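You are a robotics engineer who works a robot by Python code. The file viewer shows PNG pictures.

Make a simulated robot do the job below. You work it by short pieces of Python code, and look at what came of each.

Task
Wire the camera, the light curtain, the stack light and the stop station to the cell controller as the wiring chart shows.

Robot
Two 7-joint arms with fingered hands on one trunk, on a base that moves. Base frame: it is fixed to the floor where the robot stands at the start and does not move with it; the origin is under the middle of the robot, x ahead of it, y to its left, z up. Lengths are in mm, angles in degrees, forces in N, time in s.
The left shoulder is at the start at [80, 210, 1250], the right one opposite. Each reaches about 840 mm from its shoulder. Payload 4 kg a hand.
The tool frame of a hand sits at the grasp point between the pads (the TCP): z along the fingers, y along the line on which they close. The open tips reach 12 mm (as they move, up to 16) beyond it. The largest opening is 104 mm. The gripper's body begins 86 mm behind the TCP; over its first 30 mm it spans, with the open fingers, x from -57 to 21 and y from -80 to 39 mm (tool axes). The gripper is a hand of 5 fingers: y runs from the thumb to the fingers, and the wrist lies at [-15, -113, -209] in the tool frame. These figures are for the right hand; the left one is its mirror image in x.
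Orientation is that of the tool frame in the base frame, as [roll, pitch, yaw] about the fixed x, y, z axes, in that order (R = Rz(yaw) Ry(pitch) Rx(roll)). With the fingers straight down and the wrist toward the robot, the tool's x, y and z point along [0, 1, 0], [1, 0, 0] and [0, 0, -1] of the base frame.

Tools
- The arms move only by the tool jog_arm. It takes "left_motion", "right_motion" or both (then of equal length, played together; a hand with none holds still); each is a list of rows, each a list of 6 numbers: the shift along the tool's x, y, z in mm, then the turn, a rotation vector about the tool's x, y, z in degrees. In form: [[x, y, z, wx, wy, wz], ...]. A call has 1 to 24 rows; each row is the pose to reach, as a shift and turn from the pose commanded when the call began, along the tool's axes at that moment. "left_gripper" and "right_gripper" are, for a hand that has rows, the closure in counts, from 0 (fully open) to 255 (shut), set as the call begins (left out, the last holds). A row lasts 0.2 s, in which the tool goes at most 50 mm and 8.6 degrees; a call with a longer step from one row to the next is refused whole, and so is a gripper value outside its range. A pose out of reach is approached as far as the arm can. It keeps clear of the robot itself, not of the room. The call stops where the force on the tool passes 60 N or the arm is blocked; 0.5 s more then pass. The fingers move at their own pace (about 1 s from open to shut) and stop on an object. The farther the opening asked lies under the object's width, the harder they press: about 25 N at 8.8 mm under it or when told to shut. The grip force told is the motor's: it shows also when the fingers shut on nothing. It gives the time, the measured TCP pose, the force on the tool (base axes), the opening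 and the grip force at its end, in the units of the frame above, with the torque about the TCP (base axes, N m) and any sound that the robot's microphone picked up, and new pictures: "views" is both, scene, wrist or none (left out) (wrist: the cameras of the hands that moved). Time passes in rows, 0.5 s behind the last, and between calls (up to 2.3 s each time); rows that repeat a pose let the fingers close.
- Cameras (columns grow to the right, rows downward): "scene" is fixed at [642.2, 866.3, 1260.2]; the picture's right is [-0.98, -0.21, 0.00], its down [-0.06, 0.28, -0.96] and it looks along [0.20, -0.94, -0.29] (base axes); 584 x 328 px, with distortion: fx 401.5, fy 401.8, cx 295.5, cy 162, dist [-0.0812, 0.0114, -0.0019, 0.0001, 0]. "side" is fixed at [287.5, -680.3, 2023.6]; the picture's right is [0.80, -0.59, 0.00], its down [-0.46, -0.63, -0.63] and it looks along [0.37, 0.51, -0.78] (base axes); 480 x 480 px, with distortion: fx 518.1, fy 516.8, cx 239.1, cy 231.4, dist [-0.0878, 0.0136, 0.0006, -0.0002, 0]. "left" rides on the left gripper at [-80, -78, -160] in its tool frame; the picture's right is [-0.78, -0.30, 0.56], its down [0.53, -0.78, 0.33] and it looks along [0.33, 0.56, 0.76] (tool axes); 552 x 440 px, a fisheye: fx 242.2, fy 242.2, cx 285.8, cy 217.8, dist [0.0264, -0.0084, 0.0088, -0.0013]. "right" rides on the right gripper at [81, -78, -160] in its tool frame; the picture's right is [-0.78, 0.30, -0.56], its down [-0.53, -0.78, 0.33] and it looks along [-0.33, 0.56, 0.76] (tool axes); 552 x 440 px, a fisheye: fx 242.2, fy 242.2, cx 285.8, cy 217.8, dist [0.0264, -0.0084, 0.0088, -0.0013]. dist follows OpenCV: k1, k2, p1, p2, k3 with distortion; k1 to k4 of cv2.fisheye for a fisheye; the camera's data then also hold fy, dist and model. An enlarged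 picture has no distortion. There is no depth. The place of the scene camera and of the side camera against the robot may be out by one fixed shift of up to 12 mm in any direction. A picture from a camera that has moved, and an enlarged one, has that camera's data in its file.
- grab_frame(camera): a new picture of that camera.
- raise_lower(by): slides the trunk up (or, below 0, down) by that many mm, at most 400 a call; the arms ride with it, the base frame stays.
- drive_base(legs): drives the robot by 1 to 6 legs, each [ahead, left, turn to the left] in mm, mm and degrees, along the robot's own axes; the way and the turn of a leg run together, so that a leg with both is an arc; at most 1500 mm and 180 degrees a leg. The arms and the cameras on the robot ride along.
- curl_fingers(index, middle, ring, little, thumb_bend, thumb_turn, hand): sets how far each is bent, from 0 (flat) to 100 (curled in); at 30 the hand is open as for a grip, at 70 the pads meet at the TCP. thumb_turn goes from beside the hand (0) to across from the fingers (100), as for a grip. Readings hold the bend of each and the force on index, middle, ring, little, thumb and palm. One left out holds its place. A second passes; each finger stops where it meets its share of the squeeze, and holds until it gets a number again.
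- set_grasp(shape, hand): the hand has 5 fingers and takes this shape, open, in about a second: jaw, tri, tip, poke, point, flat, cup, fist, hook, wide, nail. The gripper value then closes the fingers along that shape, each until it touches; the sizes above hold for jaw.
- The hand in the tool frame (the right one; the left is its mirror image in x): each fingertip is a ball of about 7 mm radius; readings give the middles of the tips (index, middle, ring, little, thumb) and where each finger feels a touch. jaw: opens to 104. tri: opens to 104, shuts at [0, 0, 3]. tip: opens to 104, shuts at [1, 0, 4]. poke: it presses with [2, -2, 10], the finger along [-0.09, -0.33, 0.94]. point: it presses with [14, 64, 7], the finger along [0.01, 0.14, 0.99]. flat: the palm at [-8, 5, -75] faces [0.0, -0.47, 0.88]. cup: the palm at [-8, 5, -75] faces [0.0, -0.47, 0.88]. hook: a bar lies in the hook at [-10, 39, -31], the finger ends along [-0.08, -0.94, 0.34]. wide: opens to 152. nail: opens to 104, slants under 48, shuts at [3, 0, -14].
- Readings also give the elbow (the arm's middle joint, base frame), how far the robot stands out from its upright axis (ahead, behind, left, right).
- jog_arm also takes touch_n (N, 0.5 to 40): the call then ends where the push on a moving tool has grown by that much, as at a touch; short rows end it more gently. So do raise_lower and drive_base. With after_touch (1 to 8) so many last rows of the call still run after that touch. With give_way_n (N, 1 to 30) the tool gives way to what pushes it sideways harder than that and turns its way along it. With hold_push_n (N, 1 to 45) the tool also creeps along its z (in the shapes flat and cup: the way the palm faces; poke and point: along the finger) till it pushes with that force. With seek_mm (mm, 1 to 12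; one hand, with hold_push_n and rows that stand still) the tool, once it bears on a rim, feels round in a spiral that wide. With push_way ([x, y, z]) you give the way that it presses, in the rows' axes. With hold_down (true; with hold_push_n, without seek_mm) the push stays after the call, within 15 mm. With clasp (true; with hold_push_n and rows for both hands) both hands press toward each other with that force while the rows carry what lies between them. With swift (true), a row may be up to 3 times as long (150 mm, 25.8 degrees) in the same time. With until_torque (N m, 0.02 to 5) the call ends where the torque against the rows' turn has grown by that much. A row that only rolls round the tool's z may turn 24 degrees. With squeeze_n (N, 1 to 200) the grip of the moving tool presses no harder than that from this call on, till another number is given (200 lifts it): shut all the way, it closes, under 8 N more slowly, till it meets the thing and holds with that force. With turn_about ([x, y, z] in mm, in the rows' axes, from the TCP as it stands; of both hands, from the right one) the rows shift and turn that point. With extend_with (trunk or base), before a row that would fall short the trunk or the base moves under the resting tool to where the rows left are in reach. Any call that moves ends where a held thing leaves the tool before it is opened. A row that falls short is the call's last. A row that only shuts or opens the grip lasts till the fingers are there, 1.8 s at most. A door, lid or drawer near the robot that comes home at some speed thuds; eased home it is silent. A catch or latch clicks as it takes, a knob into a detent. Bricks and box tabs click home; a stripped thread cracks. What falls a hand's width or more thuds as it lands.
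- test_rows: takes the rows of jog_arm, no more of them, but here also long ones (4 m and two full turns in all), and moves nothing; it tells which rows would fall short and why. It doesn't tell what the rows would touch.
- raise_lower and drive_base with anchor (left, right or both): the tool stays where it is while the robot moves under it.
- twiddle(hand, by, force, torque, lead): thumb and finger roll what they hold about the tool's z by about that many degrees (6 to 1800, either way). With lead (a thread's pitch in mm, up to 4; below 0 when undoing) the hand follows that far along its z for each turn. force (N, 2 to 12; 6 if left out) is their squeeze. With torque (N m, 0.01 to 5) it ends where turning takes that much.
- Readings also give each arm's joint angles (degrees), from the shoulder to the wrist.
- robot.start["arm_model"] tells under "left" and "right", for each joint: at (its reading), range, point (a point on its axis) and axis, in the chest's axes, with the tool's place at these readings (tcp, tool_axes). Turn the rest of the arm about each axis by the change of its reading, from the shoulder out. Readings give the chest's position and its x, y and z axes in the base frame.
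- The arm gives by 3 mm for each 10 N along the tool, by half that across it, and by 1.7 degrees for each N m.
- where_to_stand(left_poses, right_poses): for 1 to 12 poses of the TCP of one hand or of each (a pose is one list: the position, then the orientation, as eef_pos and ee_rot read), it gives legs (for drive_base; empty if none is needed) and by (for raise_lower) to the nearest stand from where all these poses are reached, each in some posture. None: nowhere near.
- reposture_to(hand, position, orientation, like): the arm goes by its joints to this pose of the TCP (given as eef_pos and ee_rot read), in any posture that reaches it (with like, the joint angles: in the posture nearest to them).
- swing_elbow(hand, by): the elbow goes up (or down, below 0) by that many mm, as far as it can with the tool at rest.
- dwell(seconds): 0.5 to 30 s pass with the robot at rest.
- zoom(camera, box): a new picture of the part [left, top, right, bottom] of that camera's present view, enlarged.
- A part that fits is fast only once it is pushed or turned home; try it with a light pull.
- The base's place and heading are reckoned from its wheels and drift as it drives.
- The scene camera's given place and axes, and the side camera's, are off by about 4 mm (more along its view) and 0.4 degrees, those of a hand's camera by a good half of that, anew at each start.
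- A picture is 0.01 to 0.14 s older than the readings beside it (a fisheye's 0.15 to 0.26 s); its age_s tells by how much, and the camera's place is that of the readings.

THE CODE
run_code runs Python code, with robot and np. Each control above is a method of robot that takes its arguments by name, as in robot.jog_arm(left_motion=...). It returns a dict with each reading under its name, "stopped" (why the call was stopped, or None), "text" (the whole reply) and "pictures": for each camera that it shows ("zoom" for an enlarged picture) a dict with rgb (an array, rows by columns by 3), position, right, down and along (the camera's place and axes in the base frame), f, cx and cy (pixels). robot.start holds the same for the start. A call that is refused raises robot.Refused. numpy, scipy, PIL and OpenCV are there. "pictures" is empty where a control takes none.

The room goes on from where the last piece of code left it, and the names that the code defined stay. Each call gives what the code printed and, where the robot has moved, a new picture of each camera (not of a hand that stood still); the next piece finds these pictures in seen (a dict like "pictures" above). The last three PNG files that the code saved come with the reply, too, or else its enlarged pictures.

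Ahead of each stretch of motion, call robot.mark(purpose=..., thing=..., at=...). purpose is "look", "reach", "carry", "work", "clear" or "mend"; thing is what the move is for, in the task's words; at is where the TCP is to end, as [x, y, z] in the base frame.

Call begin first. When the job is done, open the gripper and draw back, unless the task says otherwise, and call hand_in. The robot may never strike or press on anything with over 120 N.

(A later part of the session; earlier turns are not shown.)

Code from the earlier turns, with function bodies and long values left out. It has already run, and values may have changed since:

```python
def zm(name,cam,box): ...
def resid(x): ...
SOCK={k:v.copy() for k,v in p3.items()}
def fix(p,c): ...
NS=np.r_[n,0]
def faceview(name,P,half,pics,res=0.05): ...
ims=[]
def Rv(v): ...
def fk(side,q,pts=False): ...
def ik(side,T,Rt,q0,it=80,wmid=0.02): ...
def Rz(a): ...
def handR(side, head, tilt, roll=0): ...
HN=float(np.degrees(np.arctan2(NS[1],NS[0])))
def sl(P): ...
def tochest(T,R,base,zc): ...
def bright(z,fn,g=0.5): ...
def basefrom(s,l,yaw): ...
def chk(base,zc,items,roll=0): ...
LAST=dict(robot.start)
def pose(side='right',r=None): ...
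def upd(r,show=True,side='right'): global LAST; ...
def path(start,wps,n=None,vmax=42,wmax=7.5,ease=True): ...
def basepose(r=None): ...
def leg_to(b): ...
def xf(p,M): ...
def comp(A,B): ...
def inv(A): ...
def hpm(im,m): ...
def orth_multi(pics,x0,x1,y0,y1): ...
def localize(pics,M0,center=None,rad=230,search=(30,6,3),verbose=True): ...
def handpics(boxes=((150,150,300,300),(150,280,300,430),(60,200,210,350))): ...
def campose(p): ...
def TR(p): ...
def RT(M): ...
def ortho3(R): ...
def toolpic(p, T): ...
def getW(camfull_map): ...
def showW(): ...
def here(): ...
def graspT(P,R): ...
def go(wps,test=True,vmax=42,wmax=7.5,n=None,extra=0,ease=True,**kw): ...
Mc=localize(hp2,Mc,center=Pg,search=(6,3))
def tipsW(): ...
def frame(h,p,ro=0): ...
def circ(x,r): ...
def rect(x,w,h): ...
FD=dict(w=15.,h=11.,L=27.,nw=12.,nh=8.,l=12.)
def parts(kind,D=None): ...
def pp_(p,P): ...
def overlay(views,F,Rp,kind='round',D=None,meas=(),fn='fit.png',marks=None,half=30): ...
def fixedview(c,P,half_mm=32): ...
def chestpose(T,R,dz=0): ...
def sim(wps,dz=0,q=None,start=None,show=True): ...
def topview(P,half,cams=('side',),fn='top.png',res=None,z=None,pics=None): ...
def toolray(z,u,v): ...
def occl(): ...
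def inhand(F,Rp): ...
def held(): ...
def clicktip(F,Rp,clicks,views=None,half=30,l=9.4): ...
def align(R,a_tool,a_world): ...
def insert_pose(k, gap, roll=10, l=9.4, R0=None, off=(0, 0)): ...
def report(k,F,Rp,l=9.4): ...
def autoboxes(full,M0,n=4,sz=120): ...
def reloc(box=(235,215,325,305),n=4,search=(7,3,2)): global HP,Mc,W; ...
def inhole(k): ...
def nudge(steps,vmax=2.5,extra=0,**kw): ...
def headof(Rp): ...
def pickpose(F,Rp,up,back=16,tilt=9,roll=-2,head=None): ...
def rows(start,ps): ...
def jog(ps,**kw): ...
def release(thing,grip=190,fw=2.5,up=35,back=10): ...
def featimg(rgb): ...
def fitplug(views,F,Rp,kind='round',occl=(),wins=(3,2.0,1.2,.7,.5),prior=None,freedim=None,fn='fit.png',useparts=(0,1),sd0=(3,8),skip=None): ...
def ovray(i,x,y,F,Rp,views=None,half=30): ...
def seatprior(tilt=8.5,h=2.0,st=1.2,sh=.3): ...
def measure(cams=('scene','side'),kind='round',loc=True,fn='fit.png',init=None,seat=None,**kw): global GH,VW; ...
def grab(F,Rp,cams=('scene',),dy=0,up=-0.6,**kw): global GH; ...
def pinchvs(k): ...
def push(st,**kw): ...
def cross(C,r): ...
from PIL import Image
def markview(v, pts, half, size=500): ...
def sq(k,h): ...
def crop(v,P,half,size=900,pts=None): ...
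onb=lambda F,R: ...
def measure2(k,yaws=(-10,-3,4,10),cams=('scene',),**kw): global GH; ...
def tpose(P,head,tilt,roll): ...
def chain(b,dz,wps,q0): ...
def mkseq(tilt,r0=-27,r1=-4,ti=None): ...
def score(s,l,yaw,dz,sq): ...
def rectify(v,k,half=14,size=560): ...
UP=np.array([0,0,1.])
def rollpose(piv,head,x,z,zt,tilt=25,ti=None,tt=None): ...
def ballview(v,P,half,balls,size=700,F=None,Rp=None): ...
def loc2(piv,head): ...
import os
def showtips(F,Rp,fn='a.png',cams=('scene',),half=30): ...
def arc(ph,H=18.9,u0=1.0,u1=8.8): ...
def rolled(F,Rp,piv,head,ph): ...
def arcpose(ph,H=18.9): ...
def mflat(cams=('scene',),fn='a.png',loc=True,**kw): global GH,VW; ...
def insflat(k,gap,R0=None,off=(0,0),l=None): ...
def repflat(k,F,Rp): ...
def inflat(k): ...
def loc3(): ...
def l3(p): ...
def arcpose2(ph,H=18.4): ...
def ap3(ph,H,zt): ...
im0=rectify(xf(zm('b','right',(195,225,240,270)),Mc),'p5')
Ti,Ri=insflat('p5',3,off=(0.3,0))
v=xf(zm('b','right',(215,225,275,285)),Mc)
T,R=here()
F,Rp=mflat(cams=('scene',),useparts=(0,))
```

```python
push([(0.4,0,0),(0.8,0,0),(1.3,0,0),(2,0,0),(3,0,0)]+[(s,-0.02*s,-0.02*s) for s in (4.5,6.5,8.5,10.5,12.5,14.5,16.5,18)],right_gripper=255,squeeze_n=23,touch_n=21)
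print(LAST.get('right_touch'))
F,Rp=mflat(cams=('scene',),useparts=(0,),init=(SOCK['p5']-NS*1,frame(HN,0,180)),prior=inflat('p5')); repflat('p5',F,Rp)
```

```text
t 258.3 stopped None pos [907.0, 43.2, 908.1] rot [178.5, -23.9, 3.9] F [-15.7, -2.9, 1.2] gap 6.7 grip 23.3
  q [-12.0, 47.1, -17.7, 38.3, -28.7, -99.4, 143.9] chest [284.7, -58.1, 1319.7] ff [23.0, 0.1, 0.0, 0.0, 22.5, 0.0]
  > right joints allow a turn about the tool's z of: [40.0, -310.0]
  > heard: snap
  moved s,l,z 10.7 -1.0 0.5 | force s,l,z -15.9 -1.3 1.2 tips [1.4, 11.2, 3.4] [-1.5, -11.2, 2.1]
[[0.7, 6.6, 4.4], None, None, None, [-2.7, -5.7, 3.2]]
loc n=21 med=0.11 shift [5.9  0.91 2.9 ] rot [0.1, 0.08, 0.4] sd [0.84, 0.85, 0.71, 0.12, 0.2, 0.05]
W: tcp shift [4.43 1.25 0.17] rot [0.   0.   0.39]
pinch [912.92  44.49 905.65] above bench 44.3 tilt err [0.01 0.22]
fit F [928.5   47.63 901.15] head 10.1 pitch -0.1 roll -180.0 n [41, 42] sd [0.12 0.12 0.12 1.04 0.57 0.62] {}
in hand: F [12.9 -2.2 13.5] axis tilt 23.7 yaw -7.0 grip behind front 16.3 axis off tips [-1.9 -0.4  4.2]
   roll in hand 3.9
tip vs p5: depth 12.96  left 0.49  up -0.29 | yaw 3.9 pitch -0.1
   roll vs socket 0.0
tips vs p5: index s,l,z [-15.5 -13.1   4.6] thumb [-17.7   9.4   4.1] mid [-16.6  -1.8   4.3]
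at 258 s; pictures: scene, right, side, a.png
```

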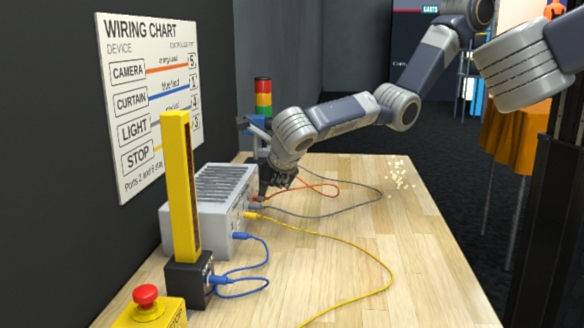

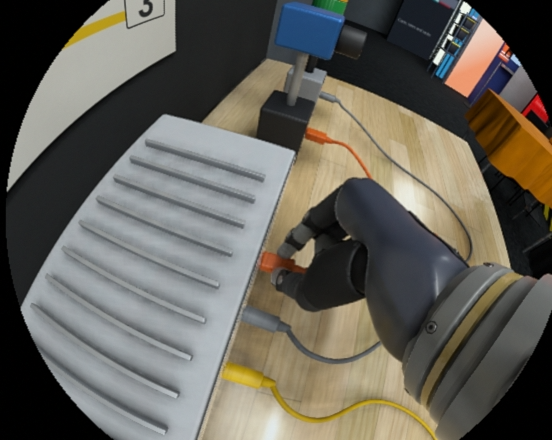

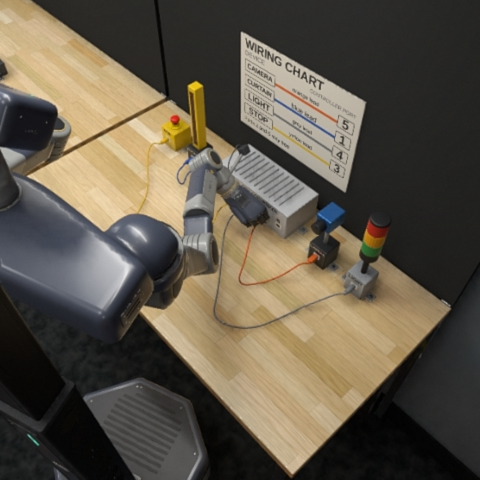

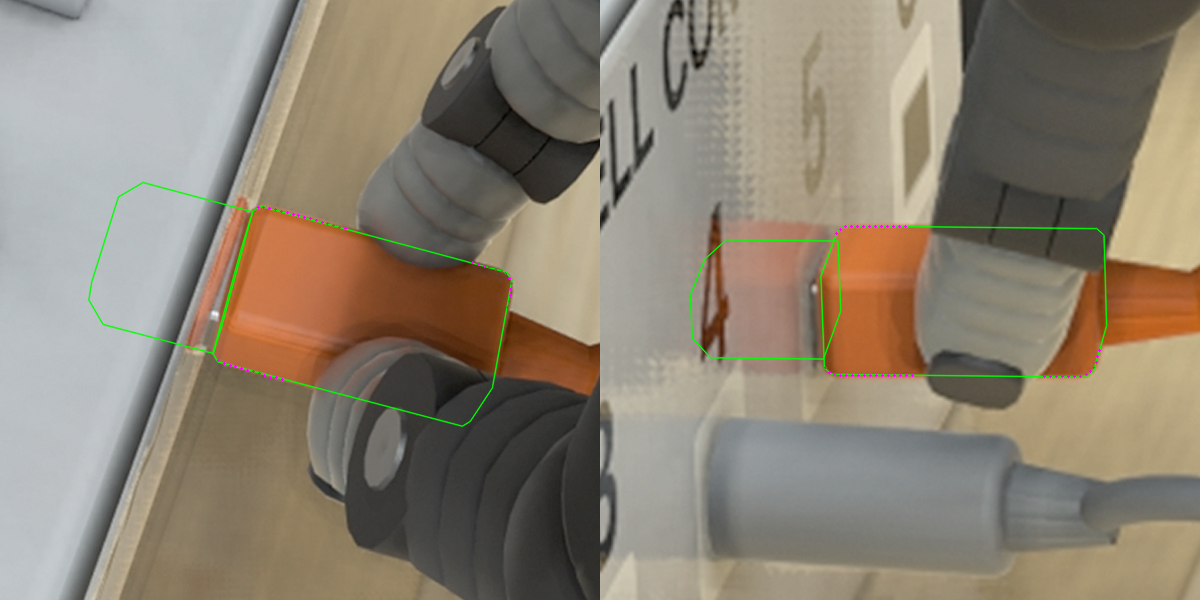

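```python
T,R=here(); robot.mark(purpose='work',thing='light pull on the orange plug in port 5',at=[float(x) for x in T-NS*3])
push([(0.3,1.0,0),(0.3,1.6,0),(-2.5,1.5,0),(-6,1.3,0.1),(-9.5,1.1,0.2),(-12.3,1.0,0.3),(-12.3,1.0,0.3)])
F,Rp=mflat(cams=('scene',),useparts=(0,),init=(SOCK['p5'],frame(HN,0,180)),prior=inflat('p5')); repflat('p5',F,Rp)
```

```text
t 260.2 stopped None pos [902.7, 44.9, 907.6] rot [178.7, -24.5, 4.3] F [3.6, 1.0, -2.1] gap 6.9 grip 22.5
  q [-12.1, 45.0, -18.0, 42.1, -29.4, -100.5, 143.9] chest [289.5, -57.7, 1319.5] ff [19.9, 0.1, 0.0, 0.1, 19.9, 0.1]
  > right joints allow a turn about the tool's z of: [40.0, -320.0]
  moved s,l,z -4.1 2.1 -0.5 | force s,l,z 3.7 0.6 -2.1 tips [0.7, 10.6, 3.9] [3.1, -12.3, 2.8]
loc n=23 med=0.07 shift [6.34 2.36 3.37] rot [0.04, 0.18, 0.2] sd [0.59, 0.69, 0.52, 0.09, 0.14, 0.04]
W: tcp shift [4.9  1.45 0.18] rot [0.   0.   0.26]
pinch [909.11  46.4  905.17] above bench 43.8 tilt err [-0.01  0.19]
fit F [928.28  48.68 901.18] head 3.1 pitch -0.2 roll -179.0 n [38, 40] sd [0.14 0.13 0.12 1.07 0.57 0.77] {}
in hand: F [16.2 -1.  14.6] axis tilt 24.7 yaw 1.0 grip behind front 17.7 axis off tips [-1.8 -0.4  3.9]
   roll in hand 1.6
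tip vs p5: depth 12.86  left -0.06  up -0.28 | yaw -3.1 pitch -0.2
   roll vs socket 1.0
tips vs p5: index s,l,z [-19.4 -10.2   3.3] thumb [-16.8  12.7   4.8] mid [-18.1   1.3   4.1]
at 260 s; pictures: scene, right, side, a.png
```

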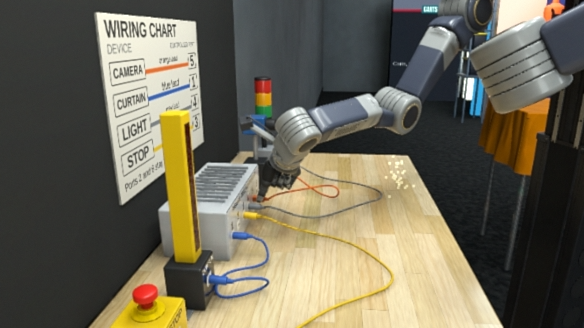

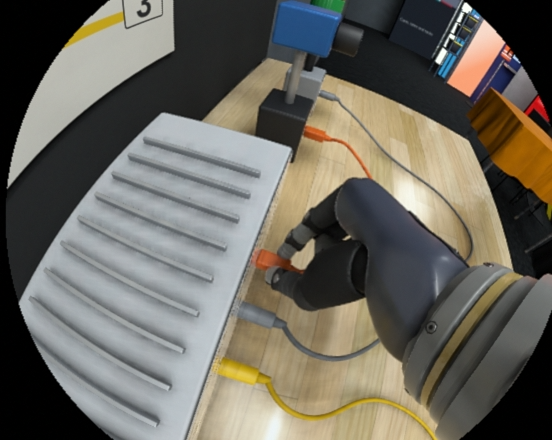

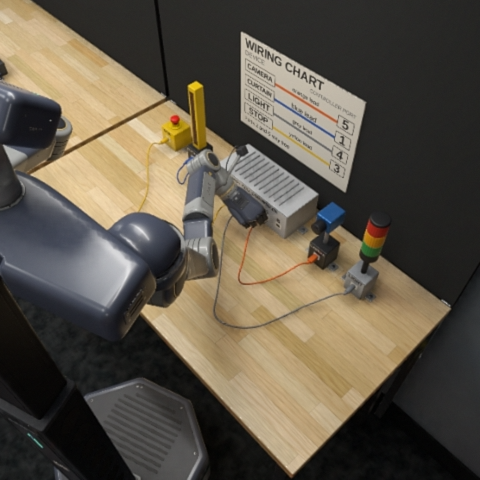

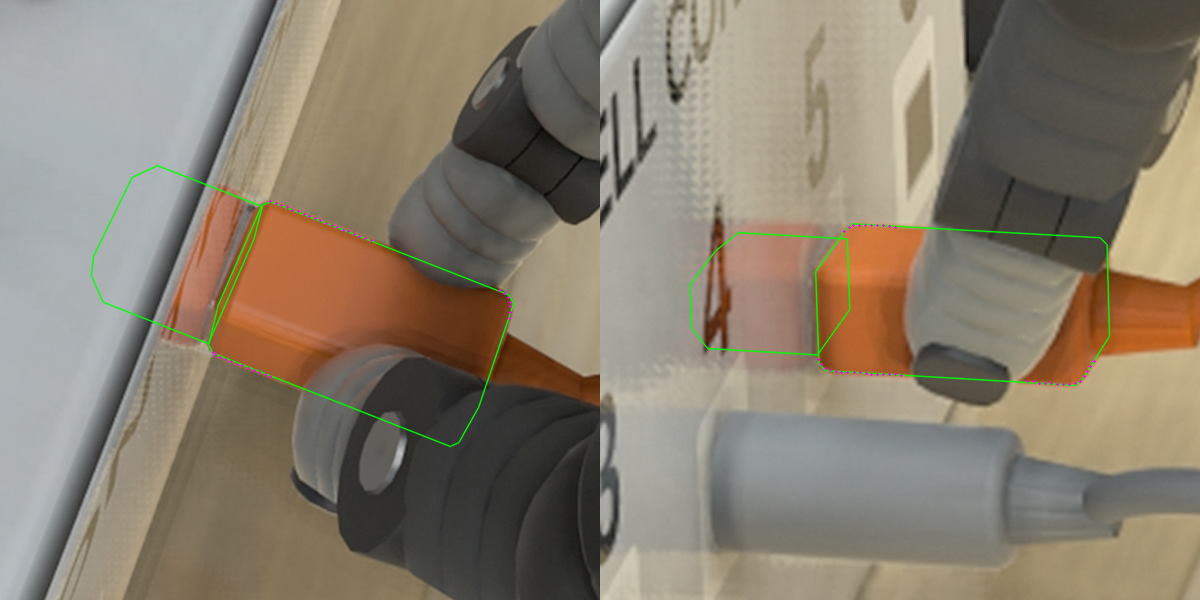

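```python
T,R=here(); robot.mark(purpose='work',thing='orange plug pressed flush in port 5',at=[float(x) for x in T+NS*2])
push([(3,-.4,-.2),(6,-.3,-.3),(9,-.1,-.4),(11.5,0,-.5),(11.5,0,-.5),(7.5,-.3,-.5),(3.8,-.65,-.5),(3.8,-.65,-.5)])
F,Rp=mflat(cams=('scene',),useparts=(0,),init=(SOCK['p5'],frame(HN,0,180)),prior=inflat('p5')); repflat('p5',F,Rp)
```

```text
t 261.9 stopped None pos [904.0, 45.9, 907.5] rot [178.6, -24.3, 4.2] F [-3.4, -0.4, 0.3] gap 7.0 grip 23.5
  q [-12.1, 45.7, -17.7, 40.8, -29.2, -100.1, 143.8] chest [287.2, -57.0, 1320.0] ff [23.2, 0.1, 0.0, 0.0, 22.6, 0.0]
  > right joints allow a turn about the tool's z of: [40.0, -320.0]
  moved s,l,z 1.4 0.9 -0.1 | force s,l,z -3.4 -0.0 0.3 tips [0.8, 10.4, 4.0] [1.1, -10.5, 3.0]
loc n=21 med=0.14 shift [6.76 1.91 4.41] rot [0.04, 0.17, 0.16] sd [0.63, 0.76, 0.56, 0.1, 0.15, 0.04]
W: tcp shift [5.91 0.09 0.39] rot [0.  0.  0.2]
pinch [911.42  46.03 905.28] above bench 43.9 tilt err [-0.01  0.28]
fit F [928.72  48.27 901.21] head 6.0 pitch -0.1 roll -179.3 n [35, 44] sd [0.13 0.13 0.12 1.07 0.56 0.7 ] {}
in hand: F [14.5 -1.2 13.9] axis tilt 24.4 yaw -2.3 grip behind front 16.6 axis off tips [-1.6 -0.5  3.5]
   roll in hand 2.7
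tip vs p5: depth 13.27  left 0.15  up -0.25 | yaw -0.2 pitch -0.1
   roll vs socket 0.7
tips vs p5: index s,l,z [-17.  -10.6   3.4] thumb [-16.3  10.3   4. ] mid [-16.7  -0.1   3.7]
at 262 s; pictures: scene, side, a.png
```

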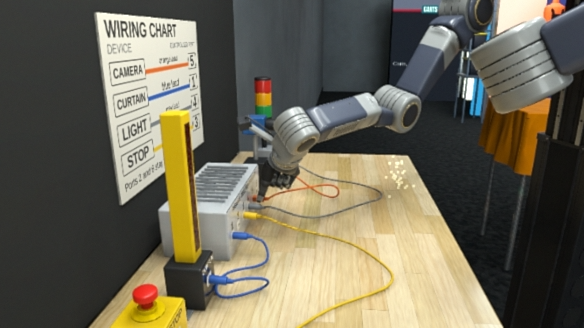

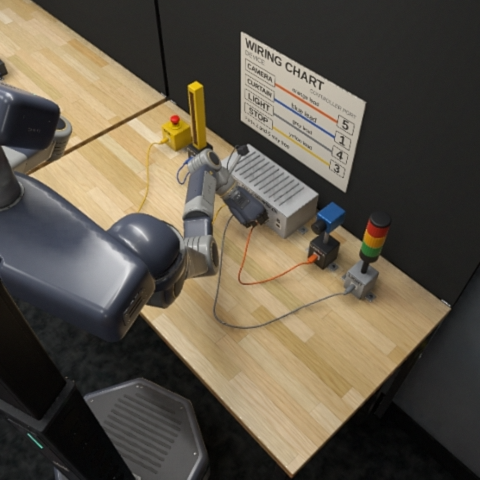

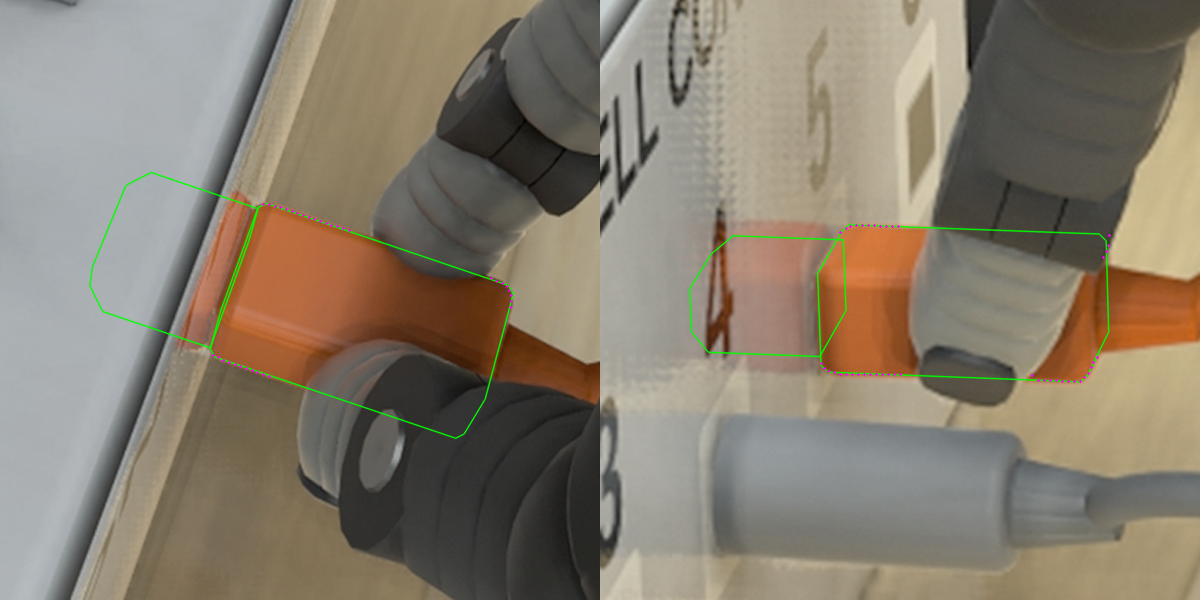

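```python
T,R=here(); Te,Re=tpose([640,-110,1080],55,15,0)
robot.mark(purpose='clear',thing='orange plug in port 5',at=[float(x) for x in Te])
T1=T-NS*2
ps=[(T1,R),(T1,R),(T1-NS*3+UP*10,R),(T1-NS*12+UP*30,R),(T1-NS*30+UP*58,Rz(3)@R),(T1-NS*58+UP*85,Rz(8)@R)]
jog(ps,right_gripper=203)
v=fixedview('scene',SOCK['p5']-NS*80+UP*40,130); Image.fromarray(v['rgb']).resize((1168,654),Image.LANCZOS).save('a.png')
```

```text
t 263.7 stopped None pos [845.6, 39.5, 993.0] rot [178.5, -24.5, 12.4] F [0.0, 0.2, 0.1] gap 24.6 grip 0.1
  q [-12.6, 35.7, -18.3, 73.7, -36.3, -115.6, 126.7] chest [287.2, -56.7, 1320.3] ff [0.1, 0.0, 0.1, 0.0, 0.0, 0.0]
  > right joints allow a turn about the tool's z of: [80.0, -340.0]
at 264 s; pictures: scene, right, side, a.png
```

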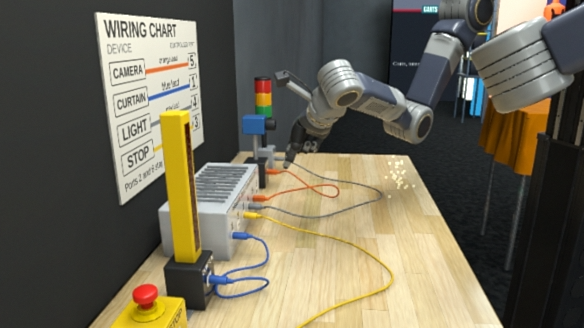

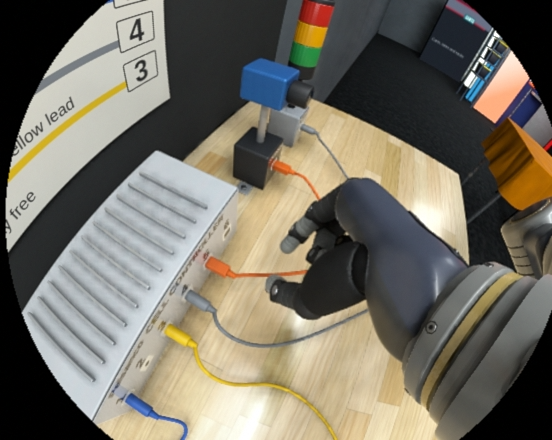

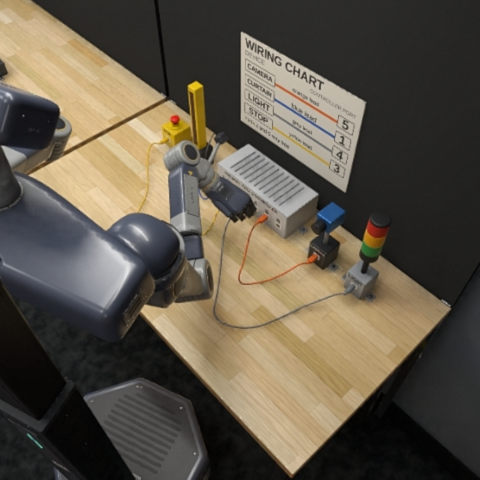

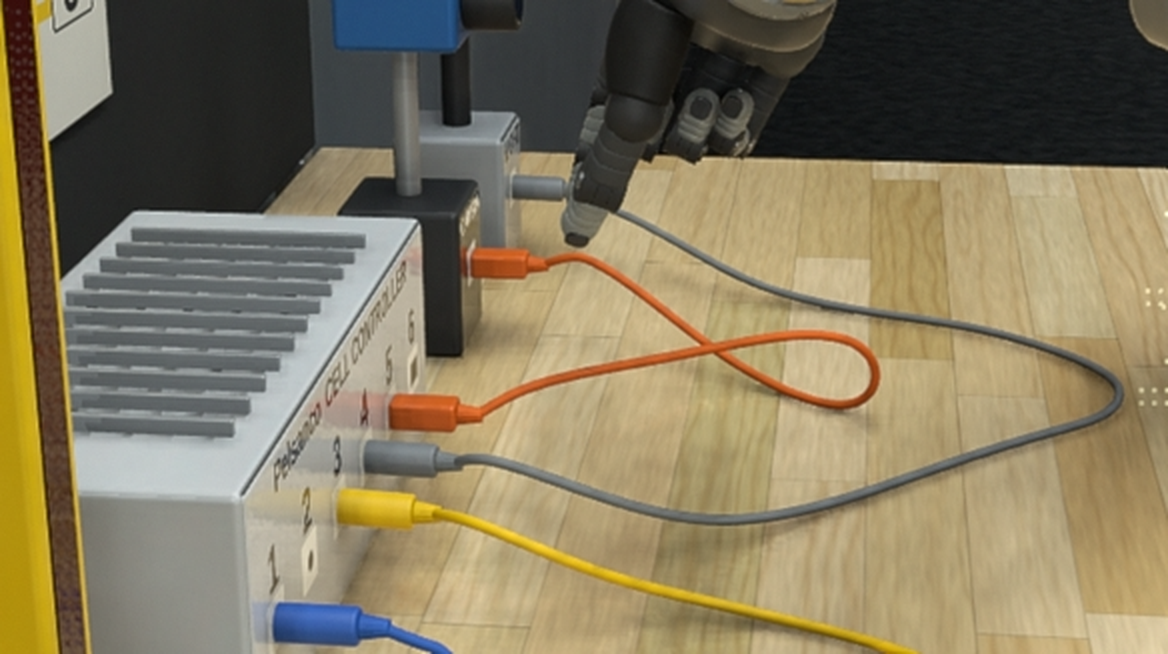

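```python
Te,Re=tpose([680,-130,1050],65,15,-5)
robot.mark(purpose='clear',thing='the wired cell',at=[float(x) for x in Te])
go([tpose([775,-20,1025],35,20,-5),(Te,Re)],vmax=34,extra=1,right_gripper=0)
ims=[]
for k,kind in [('stop','round'),('curtain','round'),('p1','round'),('p3','round'),('p4','round'),('p5','flat'),('cam','flat'),('light','round')]:
    vs=[fixedview('scene',SOCK[k]-NS*10),fixedview('side',SOCK[k]-NS*10)]
    F,Rp=fitplug(vs,SOCK[k],frame(HN,0),kind=kind,useparts=(0,),fn='t.png',sd0=(3,5)); report(k,F,Rp,l=9.4 if kind=='round' else FD['l'])
    ims.append(np.array(Image.open('t.png').resize((800,400),Image.LANCZOS)))
os.remove('t.png')
Image.fromarray(np.vstack([np.hstack(ims[i:i+2]) for i in (0,2)])).save('a.png'); Image.fromarray(np.vstack([np.hstack(ims[i:i+2]) for i in (4,6)])).save('b.png')
```

```text
right hand would fall short: row 8, 9 (row 8: the arm would meet the robot's body; short by 18.0 mm and 3.0 degrees; the last pose is in reach with the trunk moved by 50.0 mm; with extend_with the robot looks for a place from which the rows are in reach)
right fingertips at the last pose, as now bent (base frame): [[689.0, -137.0, 1049.0], [656.0, -146.0, 1094.0], [645.0, -161.0, 1098.0], [639.0, -172.0, 1101.0], [655.0, -122.0, 1048.0]]
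Traceback (most recent call last):
  File "code173", line 3, in <module>
    go([tpose([775,-20,1025],35,20,-5),(Te,Re)],vmax=34,extra=1,right_gripper=0)
    ~~^^^^^^^^^^^^^^^^^^^^^^^^^^^^^^^^^^^^^^^^^^^^^^^^^^^^^^^^^^^^^^^^^^^^^^^^^^
  File "code25", line 28, in go
    if 'every row is in reach' not in t: print(t); raise RuntimeError('short')
                                                   ^^^^^^^^^^^^^^^^^^^^^^^^^^^
RuntimeError: short
at 264 s; pictures: scene, side
```

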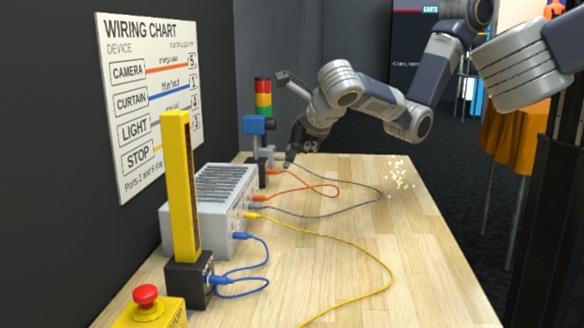

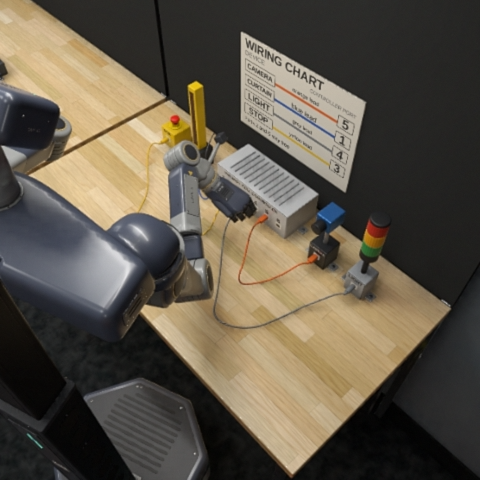

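```python
for P,hd in [([725,-170,1035],65),([740,-150,1030],55),([760,-120,1030],50)]:
    Te,Re=tpose(P,hd,12,-8); wps=[tpose([790,-30,1020],32,19,-5),(Te,Re)]
    t=robot.test_rows(right_motion=rows(here(),path(here(),wps,vmax=34)))['text']
    if 'every row is in reach' in t: break
print(P)
robot.mark(purpose='clear',thing='the wired cell',at=[float(x) for x in Te])
go(wps,vmax=34,extra=1,right_gripper=0)
ims=[]
for k,kind in [('stop','round'),('curtain','round'),('p1','round'),('p3','round'),('p4','round'),('p5','flat'),('cam','flat'),('light','round')]:
    vs=[fixedview('scene',SOCK[k]-NS*10),fixedview('side',SOCK[k]-NS*10)]
    F,Rp=fitplug(vs,SOCK[k],frame(HN,0),kind=kind,useparts=(0,),fn='t.png',sd0=(3,5)); report(k,F,Rp,l=9.4 if kind=='round' else FD['l'])
    ims.append(np.array(Image.open('t.png').resize((800,400),Image.LANCZOS)))
os.remove('t.png')
Image.fromarray(np.vstack([np.hstack(ims[i:i+2]) for i in (0,2)])).save('a.png'); Image.fromarray(np.vstack([np.hstack(ims[i:i+2]) for i in (4,6)])).save('b.png')
```

```text
[725, -170, 1035]
t 266.0 stopped None pos [716.3, -170.3, 1036.3] rot [172.3, -11.9, 66.2] F [-0.8, 0.1, 0.3] gap 95.7 grip 0.0
  q [1.6, -21.4, 3.4, 142.8, -23.6, -82.3, 46.9] chest [287.3, -59.1, 1319.8] ff [0.0, 0.0, 0.0, 0.0, 0.0, 0.1]
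  > right joints allow a turn about the tool's z of: [30.0, -210.0]
  rows 9 err [-1.3 -0.2 -1.2] [ 0.2  0.4 -0.2]
Traceback (most recent call last):
  File "code174", line 10, in <module>
    vs=[fixedview('scene',SOCK[k]-NS*10),fixedview('side',SOCK[k]-NS*10)]
        ~~~~~~~~~^^^^^^^^^^^^^^^^^^^^^^^
  File "code29", line 85, in fixedview
    return fix(zat('t',c,P,h,pic),c)
               ~~~^^^^^^^^^^^^^^^
  File "code4", line 36, in zat
    return zm(name,cam,[u-hw,v-half,u+hw,v+half])
  File "code4", line 31, in zm
    z=robot.zoom(camera=cam,box=[float(b) for b in box])['pictures']['zoom']; Z[name]=z; return z
      ~~~~~~~~~~^^^^^^^^^^^^^^^^^^^^^^^^^^^^^^^^^^^^^^^^
Refused: 363.88064618468457 is not a number from 0 to 328
at 266 s; pictures: scene, right, side
```

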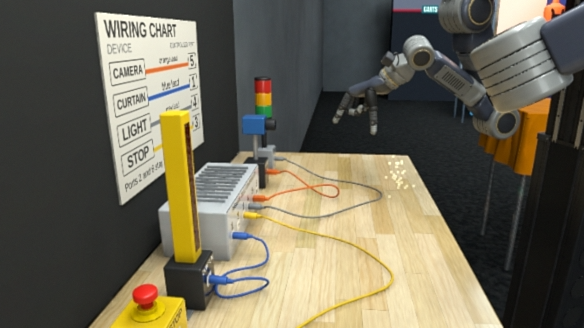

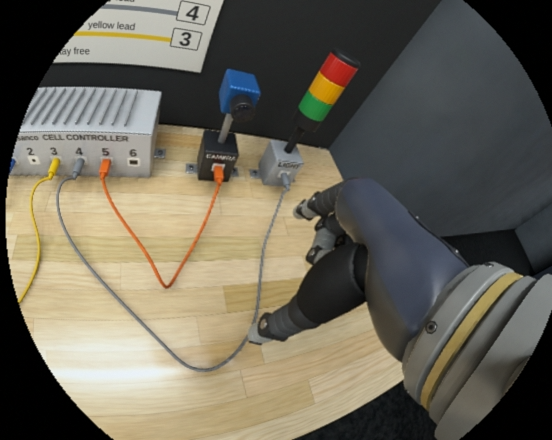

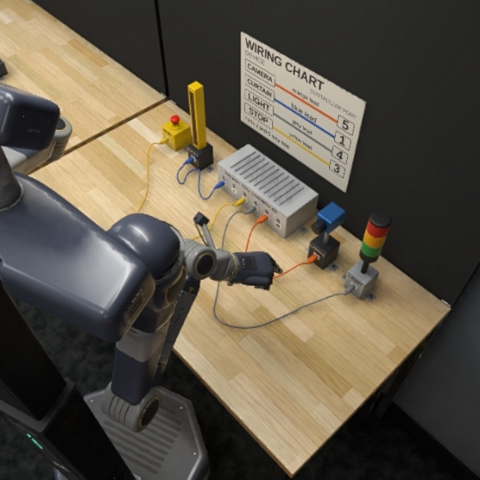

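```python
ims=[]
for k,kind in [('stop','round'),('curtain','round'),('p1','round'),('p3','round'),('p4','round'),('p5','flat'),('cam','flat'),('light','round')]:
    cams=('side',) if k=='stop' else ('scene','side')
    vs=[fixedview(c,SOCK[k]-NS*10,24) for c in cams]
    F,Rp=fitplug(vs,SOCK[k],frame(HN,0),kind=kind,useparts=(0,),fn='t.png',sd0=(3,5),prior=inhole(k) if k=='stop' else None); print(k,end=': '); report(k,F,Rp,l=9.4 if kind=='round' else FD['l'])
    im=Image.open('t.png'); im=np.array(im.resize((im.size[0]*2//3,400),Image.LANCZOS)); ims.append(np.hstack([im,im*0]) if im.shape[1]<800 else im)
os.remove('t.png')
Image.fromarray(np.vstack([np.hstack(ims[i:i+2]) for i in (0,2)])).save('a.png'); Image.fromarray(np.vstack([np.hstack(ims[i:i+2]) for i in (4,6)])).save('b.png')
z=zm('t','side',(130,20,410,300)); Image.fromarray(z['rgb']).resize((1200,1200),Image.LANCZOS).save('c.png')
```

```text
fit F [879.56 503.67 900.93] head 7.6 pitch -0.5 roll 0.0 n [109] sd [0.33 0.38 0.36 0.28 1.61 1.6 ] {}
stop: tip vs stop: depth 9.38  left 0.17  up -0.22 | yaw 1.5 pitch -0.5
fit F [893.19 374.78 900.81] head 5.5 pitch 1.6 roll 0.0 n [112, 109] sd [0.08 0.1  0.09 0.2  0.35 0.39] {}
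curtain: tip vs curtain: depth 9.09  left 0.23  up -0.17 | yaw -0.7 pitch 1.6
fit F [909.08 230.76 900.89] head 6.1 pitch 0.2 roll -0.1 n [112, 110] sd [0.08 0.11 0.09 0.2  0.34 0.43] {}
p1: tip vs p1: depth 9.38  left 0.13  up -0.41 | yaw -0.1 pitch 0.2
fit F [919.28 139.44 900.67] head 5.8 pitch 2.2 roll 0.1 n [111, 110] sd [0.08 0.09 0.08 0.2  0.3  0.34] {}
p3: tip vs p3: depth 9.74  left 0.02  up -0.33 | yaw -0.4 pitch 2.2
fit F [924.02  93.96 900.87] head 3.2 pitch 0.2 roll 0.1 n [112, 109] sd [0.11 0.13 0.1  0.2  0.35 0.44] {}
p4: tip vs p4: depth 9.54  left -0.26  up -0.38 | yaw -3.0 pitch 0.2
fit F [928.86  48.1  900.9 ] head 6.0 pitch 0.0 roll -0.4 n [100, 94] sd [0.1  0.1  0.09 0.74 0.33 0.39] {}
p5: tip vs p5: depth 13.39  left -0.02  up -0.51 | yaw -0.2 pitch 0.0
fit F [ 949.42 -141.49  900.98] head 5.9 pitch -0.2 roll -2.4 n [100, 92] sd [0.11 0.13 0.09 0.7  0.36 0.44] {}
cam: tip vs cam: depth 13.22  left 0.16  up -0.53 | yaw -0.2 pitch -0.2
fit F [ 964.01 -270.41  900.8 ] head 6.0 pitch 1.3 roll 0.0 n [111, 108] sd [0.09 0.11 0.1  0.2  0.35 0.38] {}
light: tip vs light: depth 9.80  left -0.10  up -0.16 | yaw -0.1 pitch 1.3
at 283 s; pictures: a.png, b.png, c.png
```

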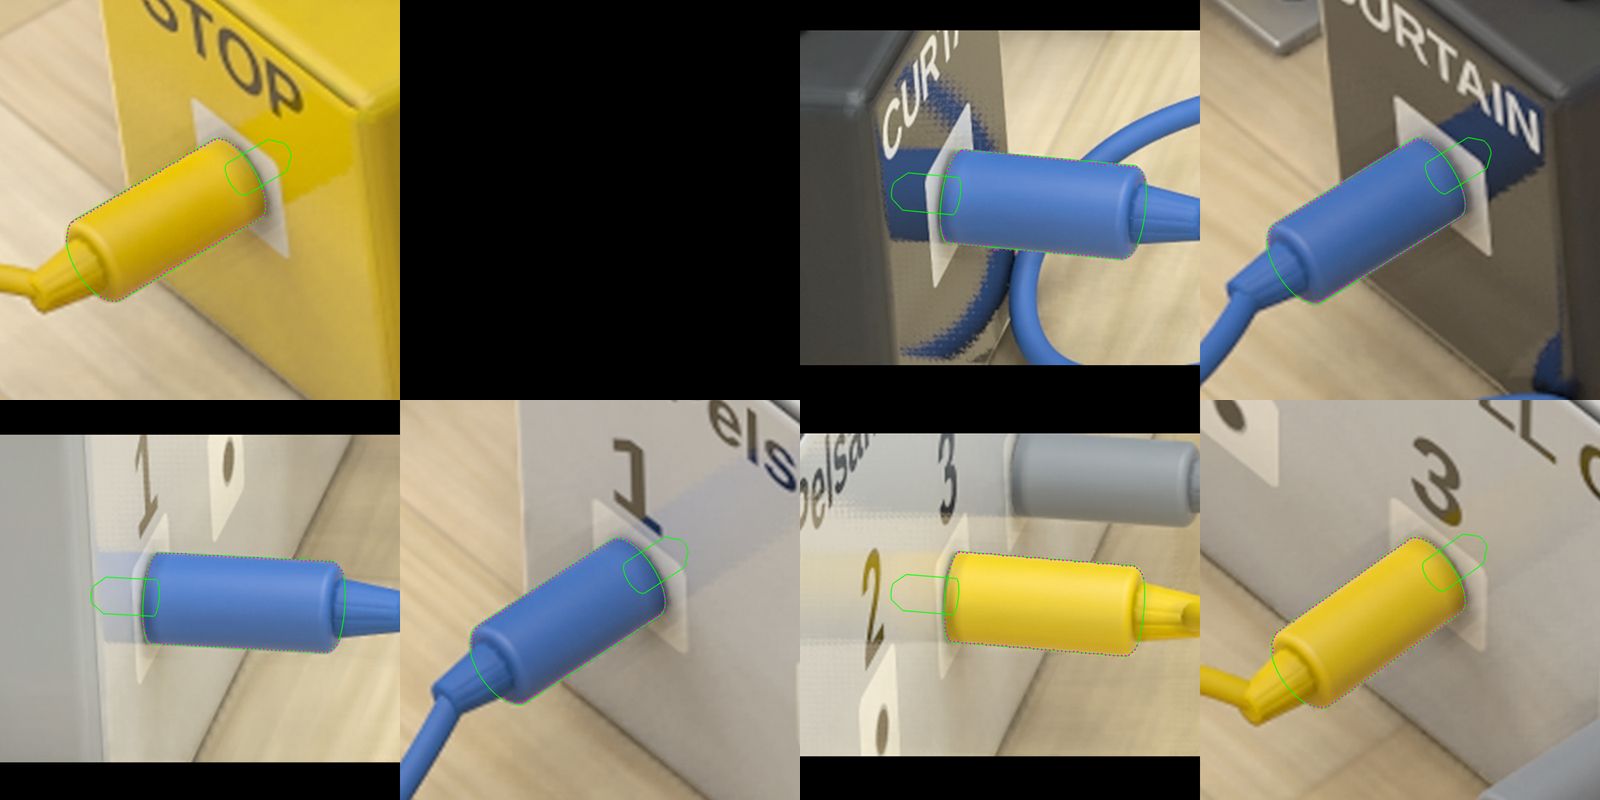

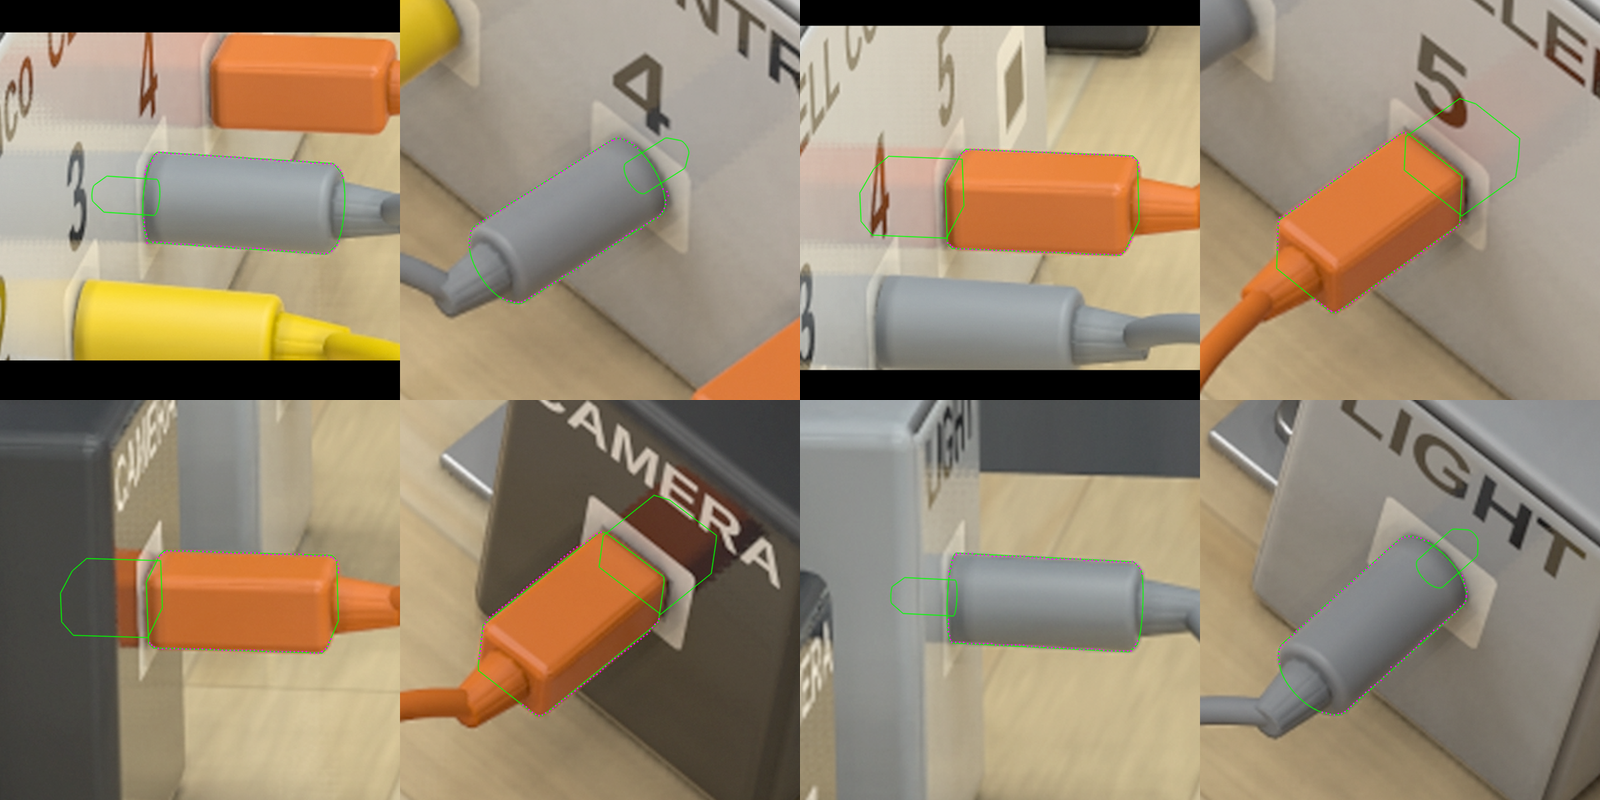

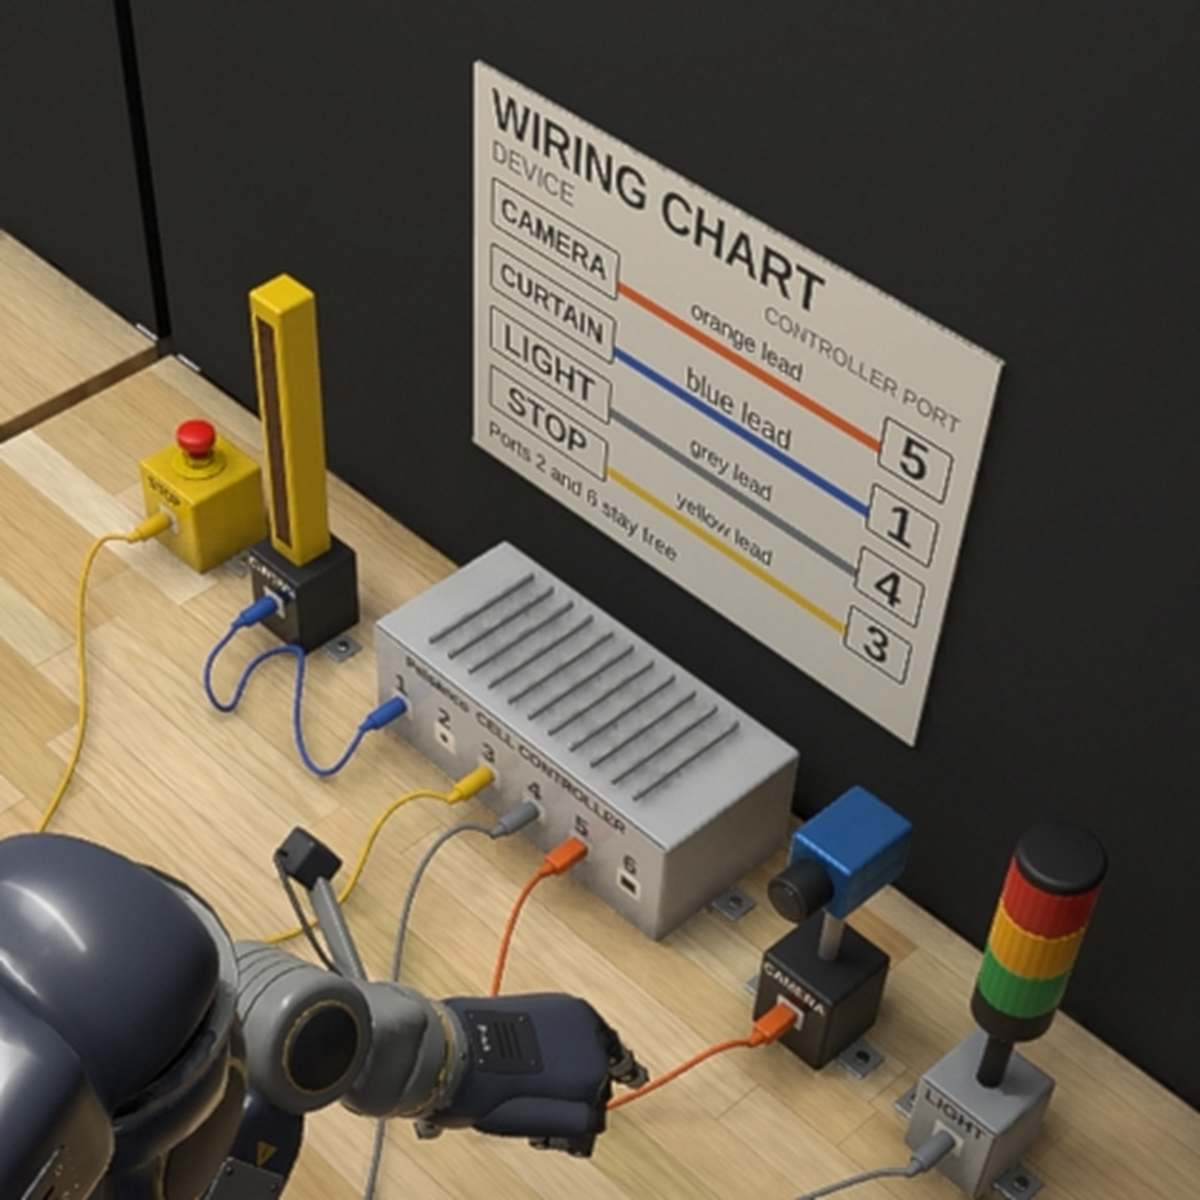

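Request:
hand_in()

```text
Handed in.
```

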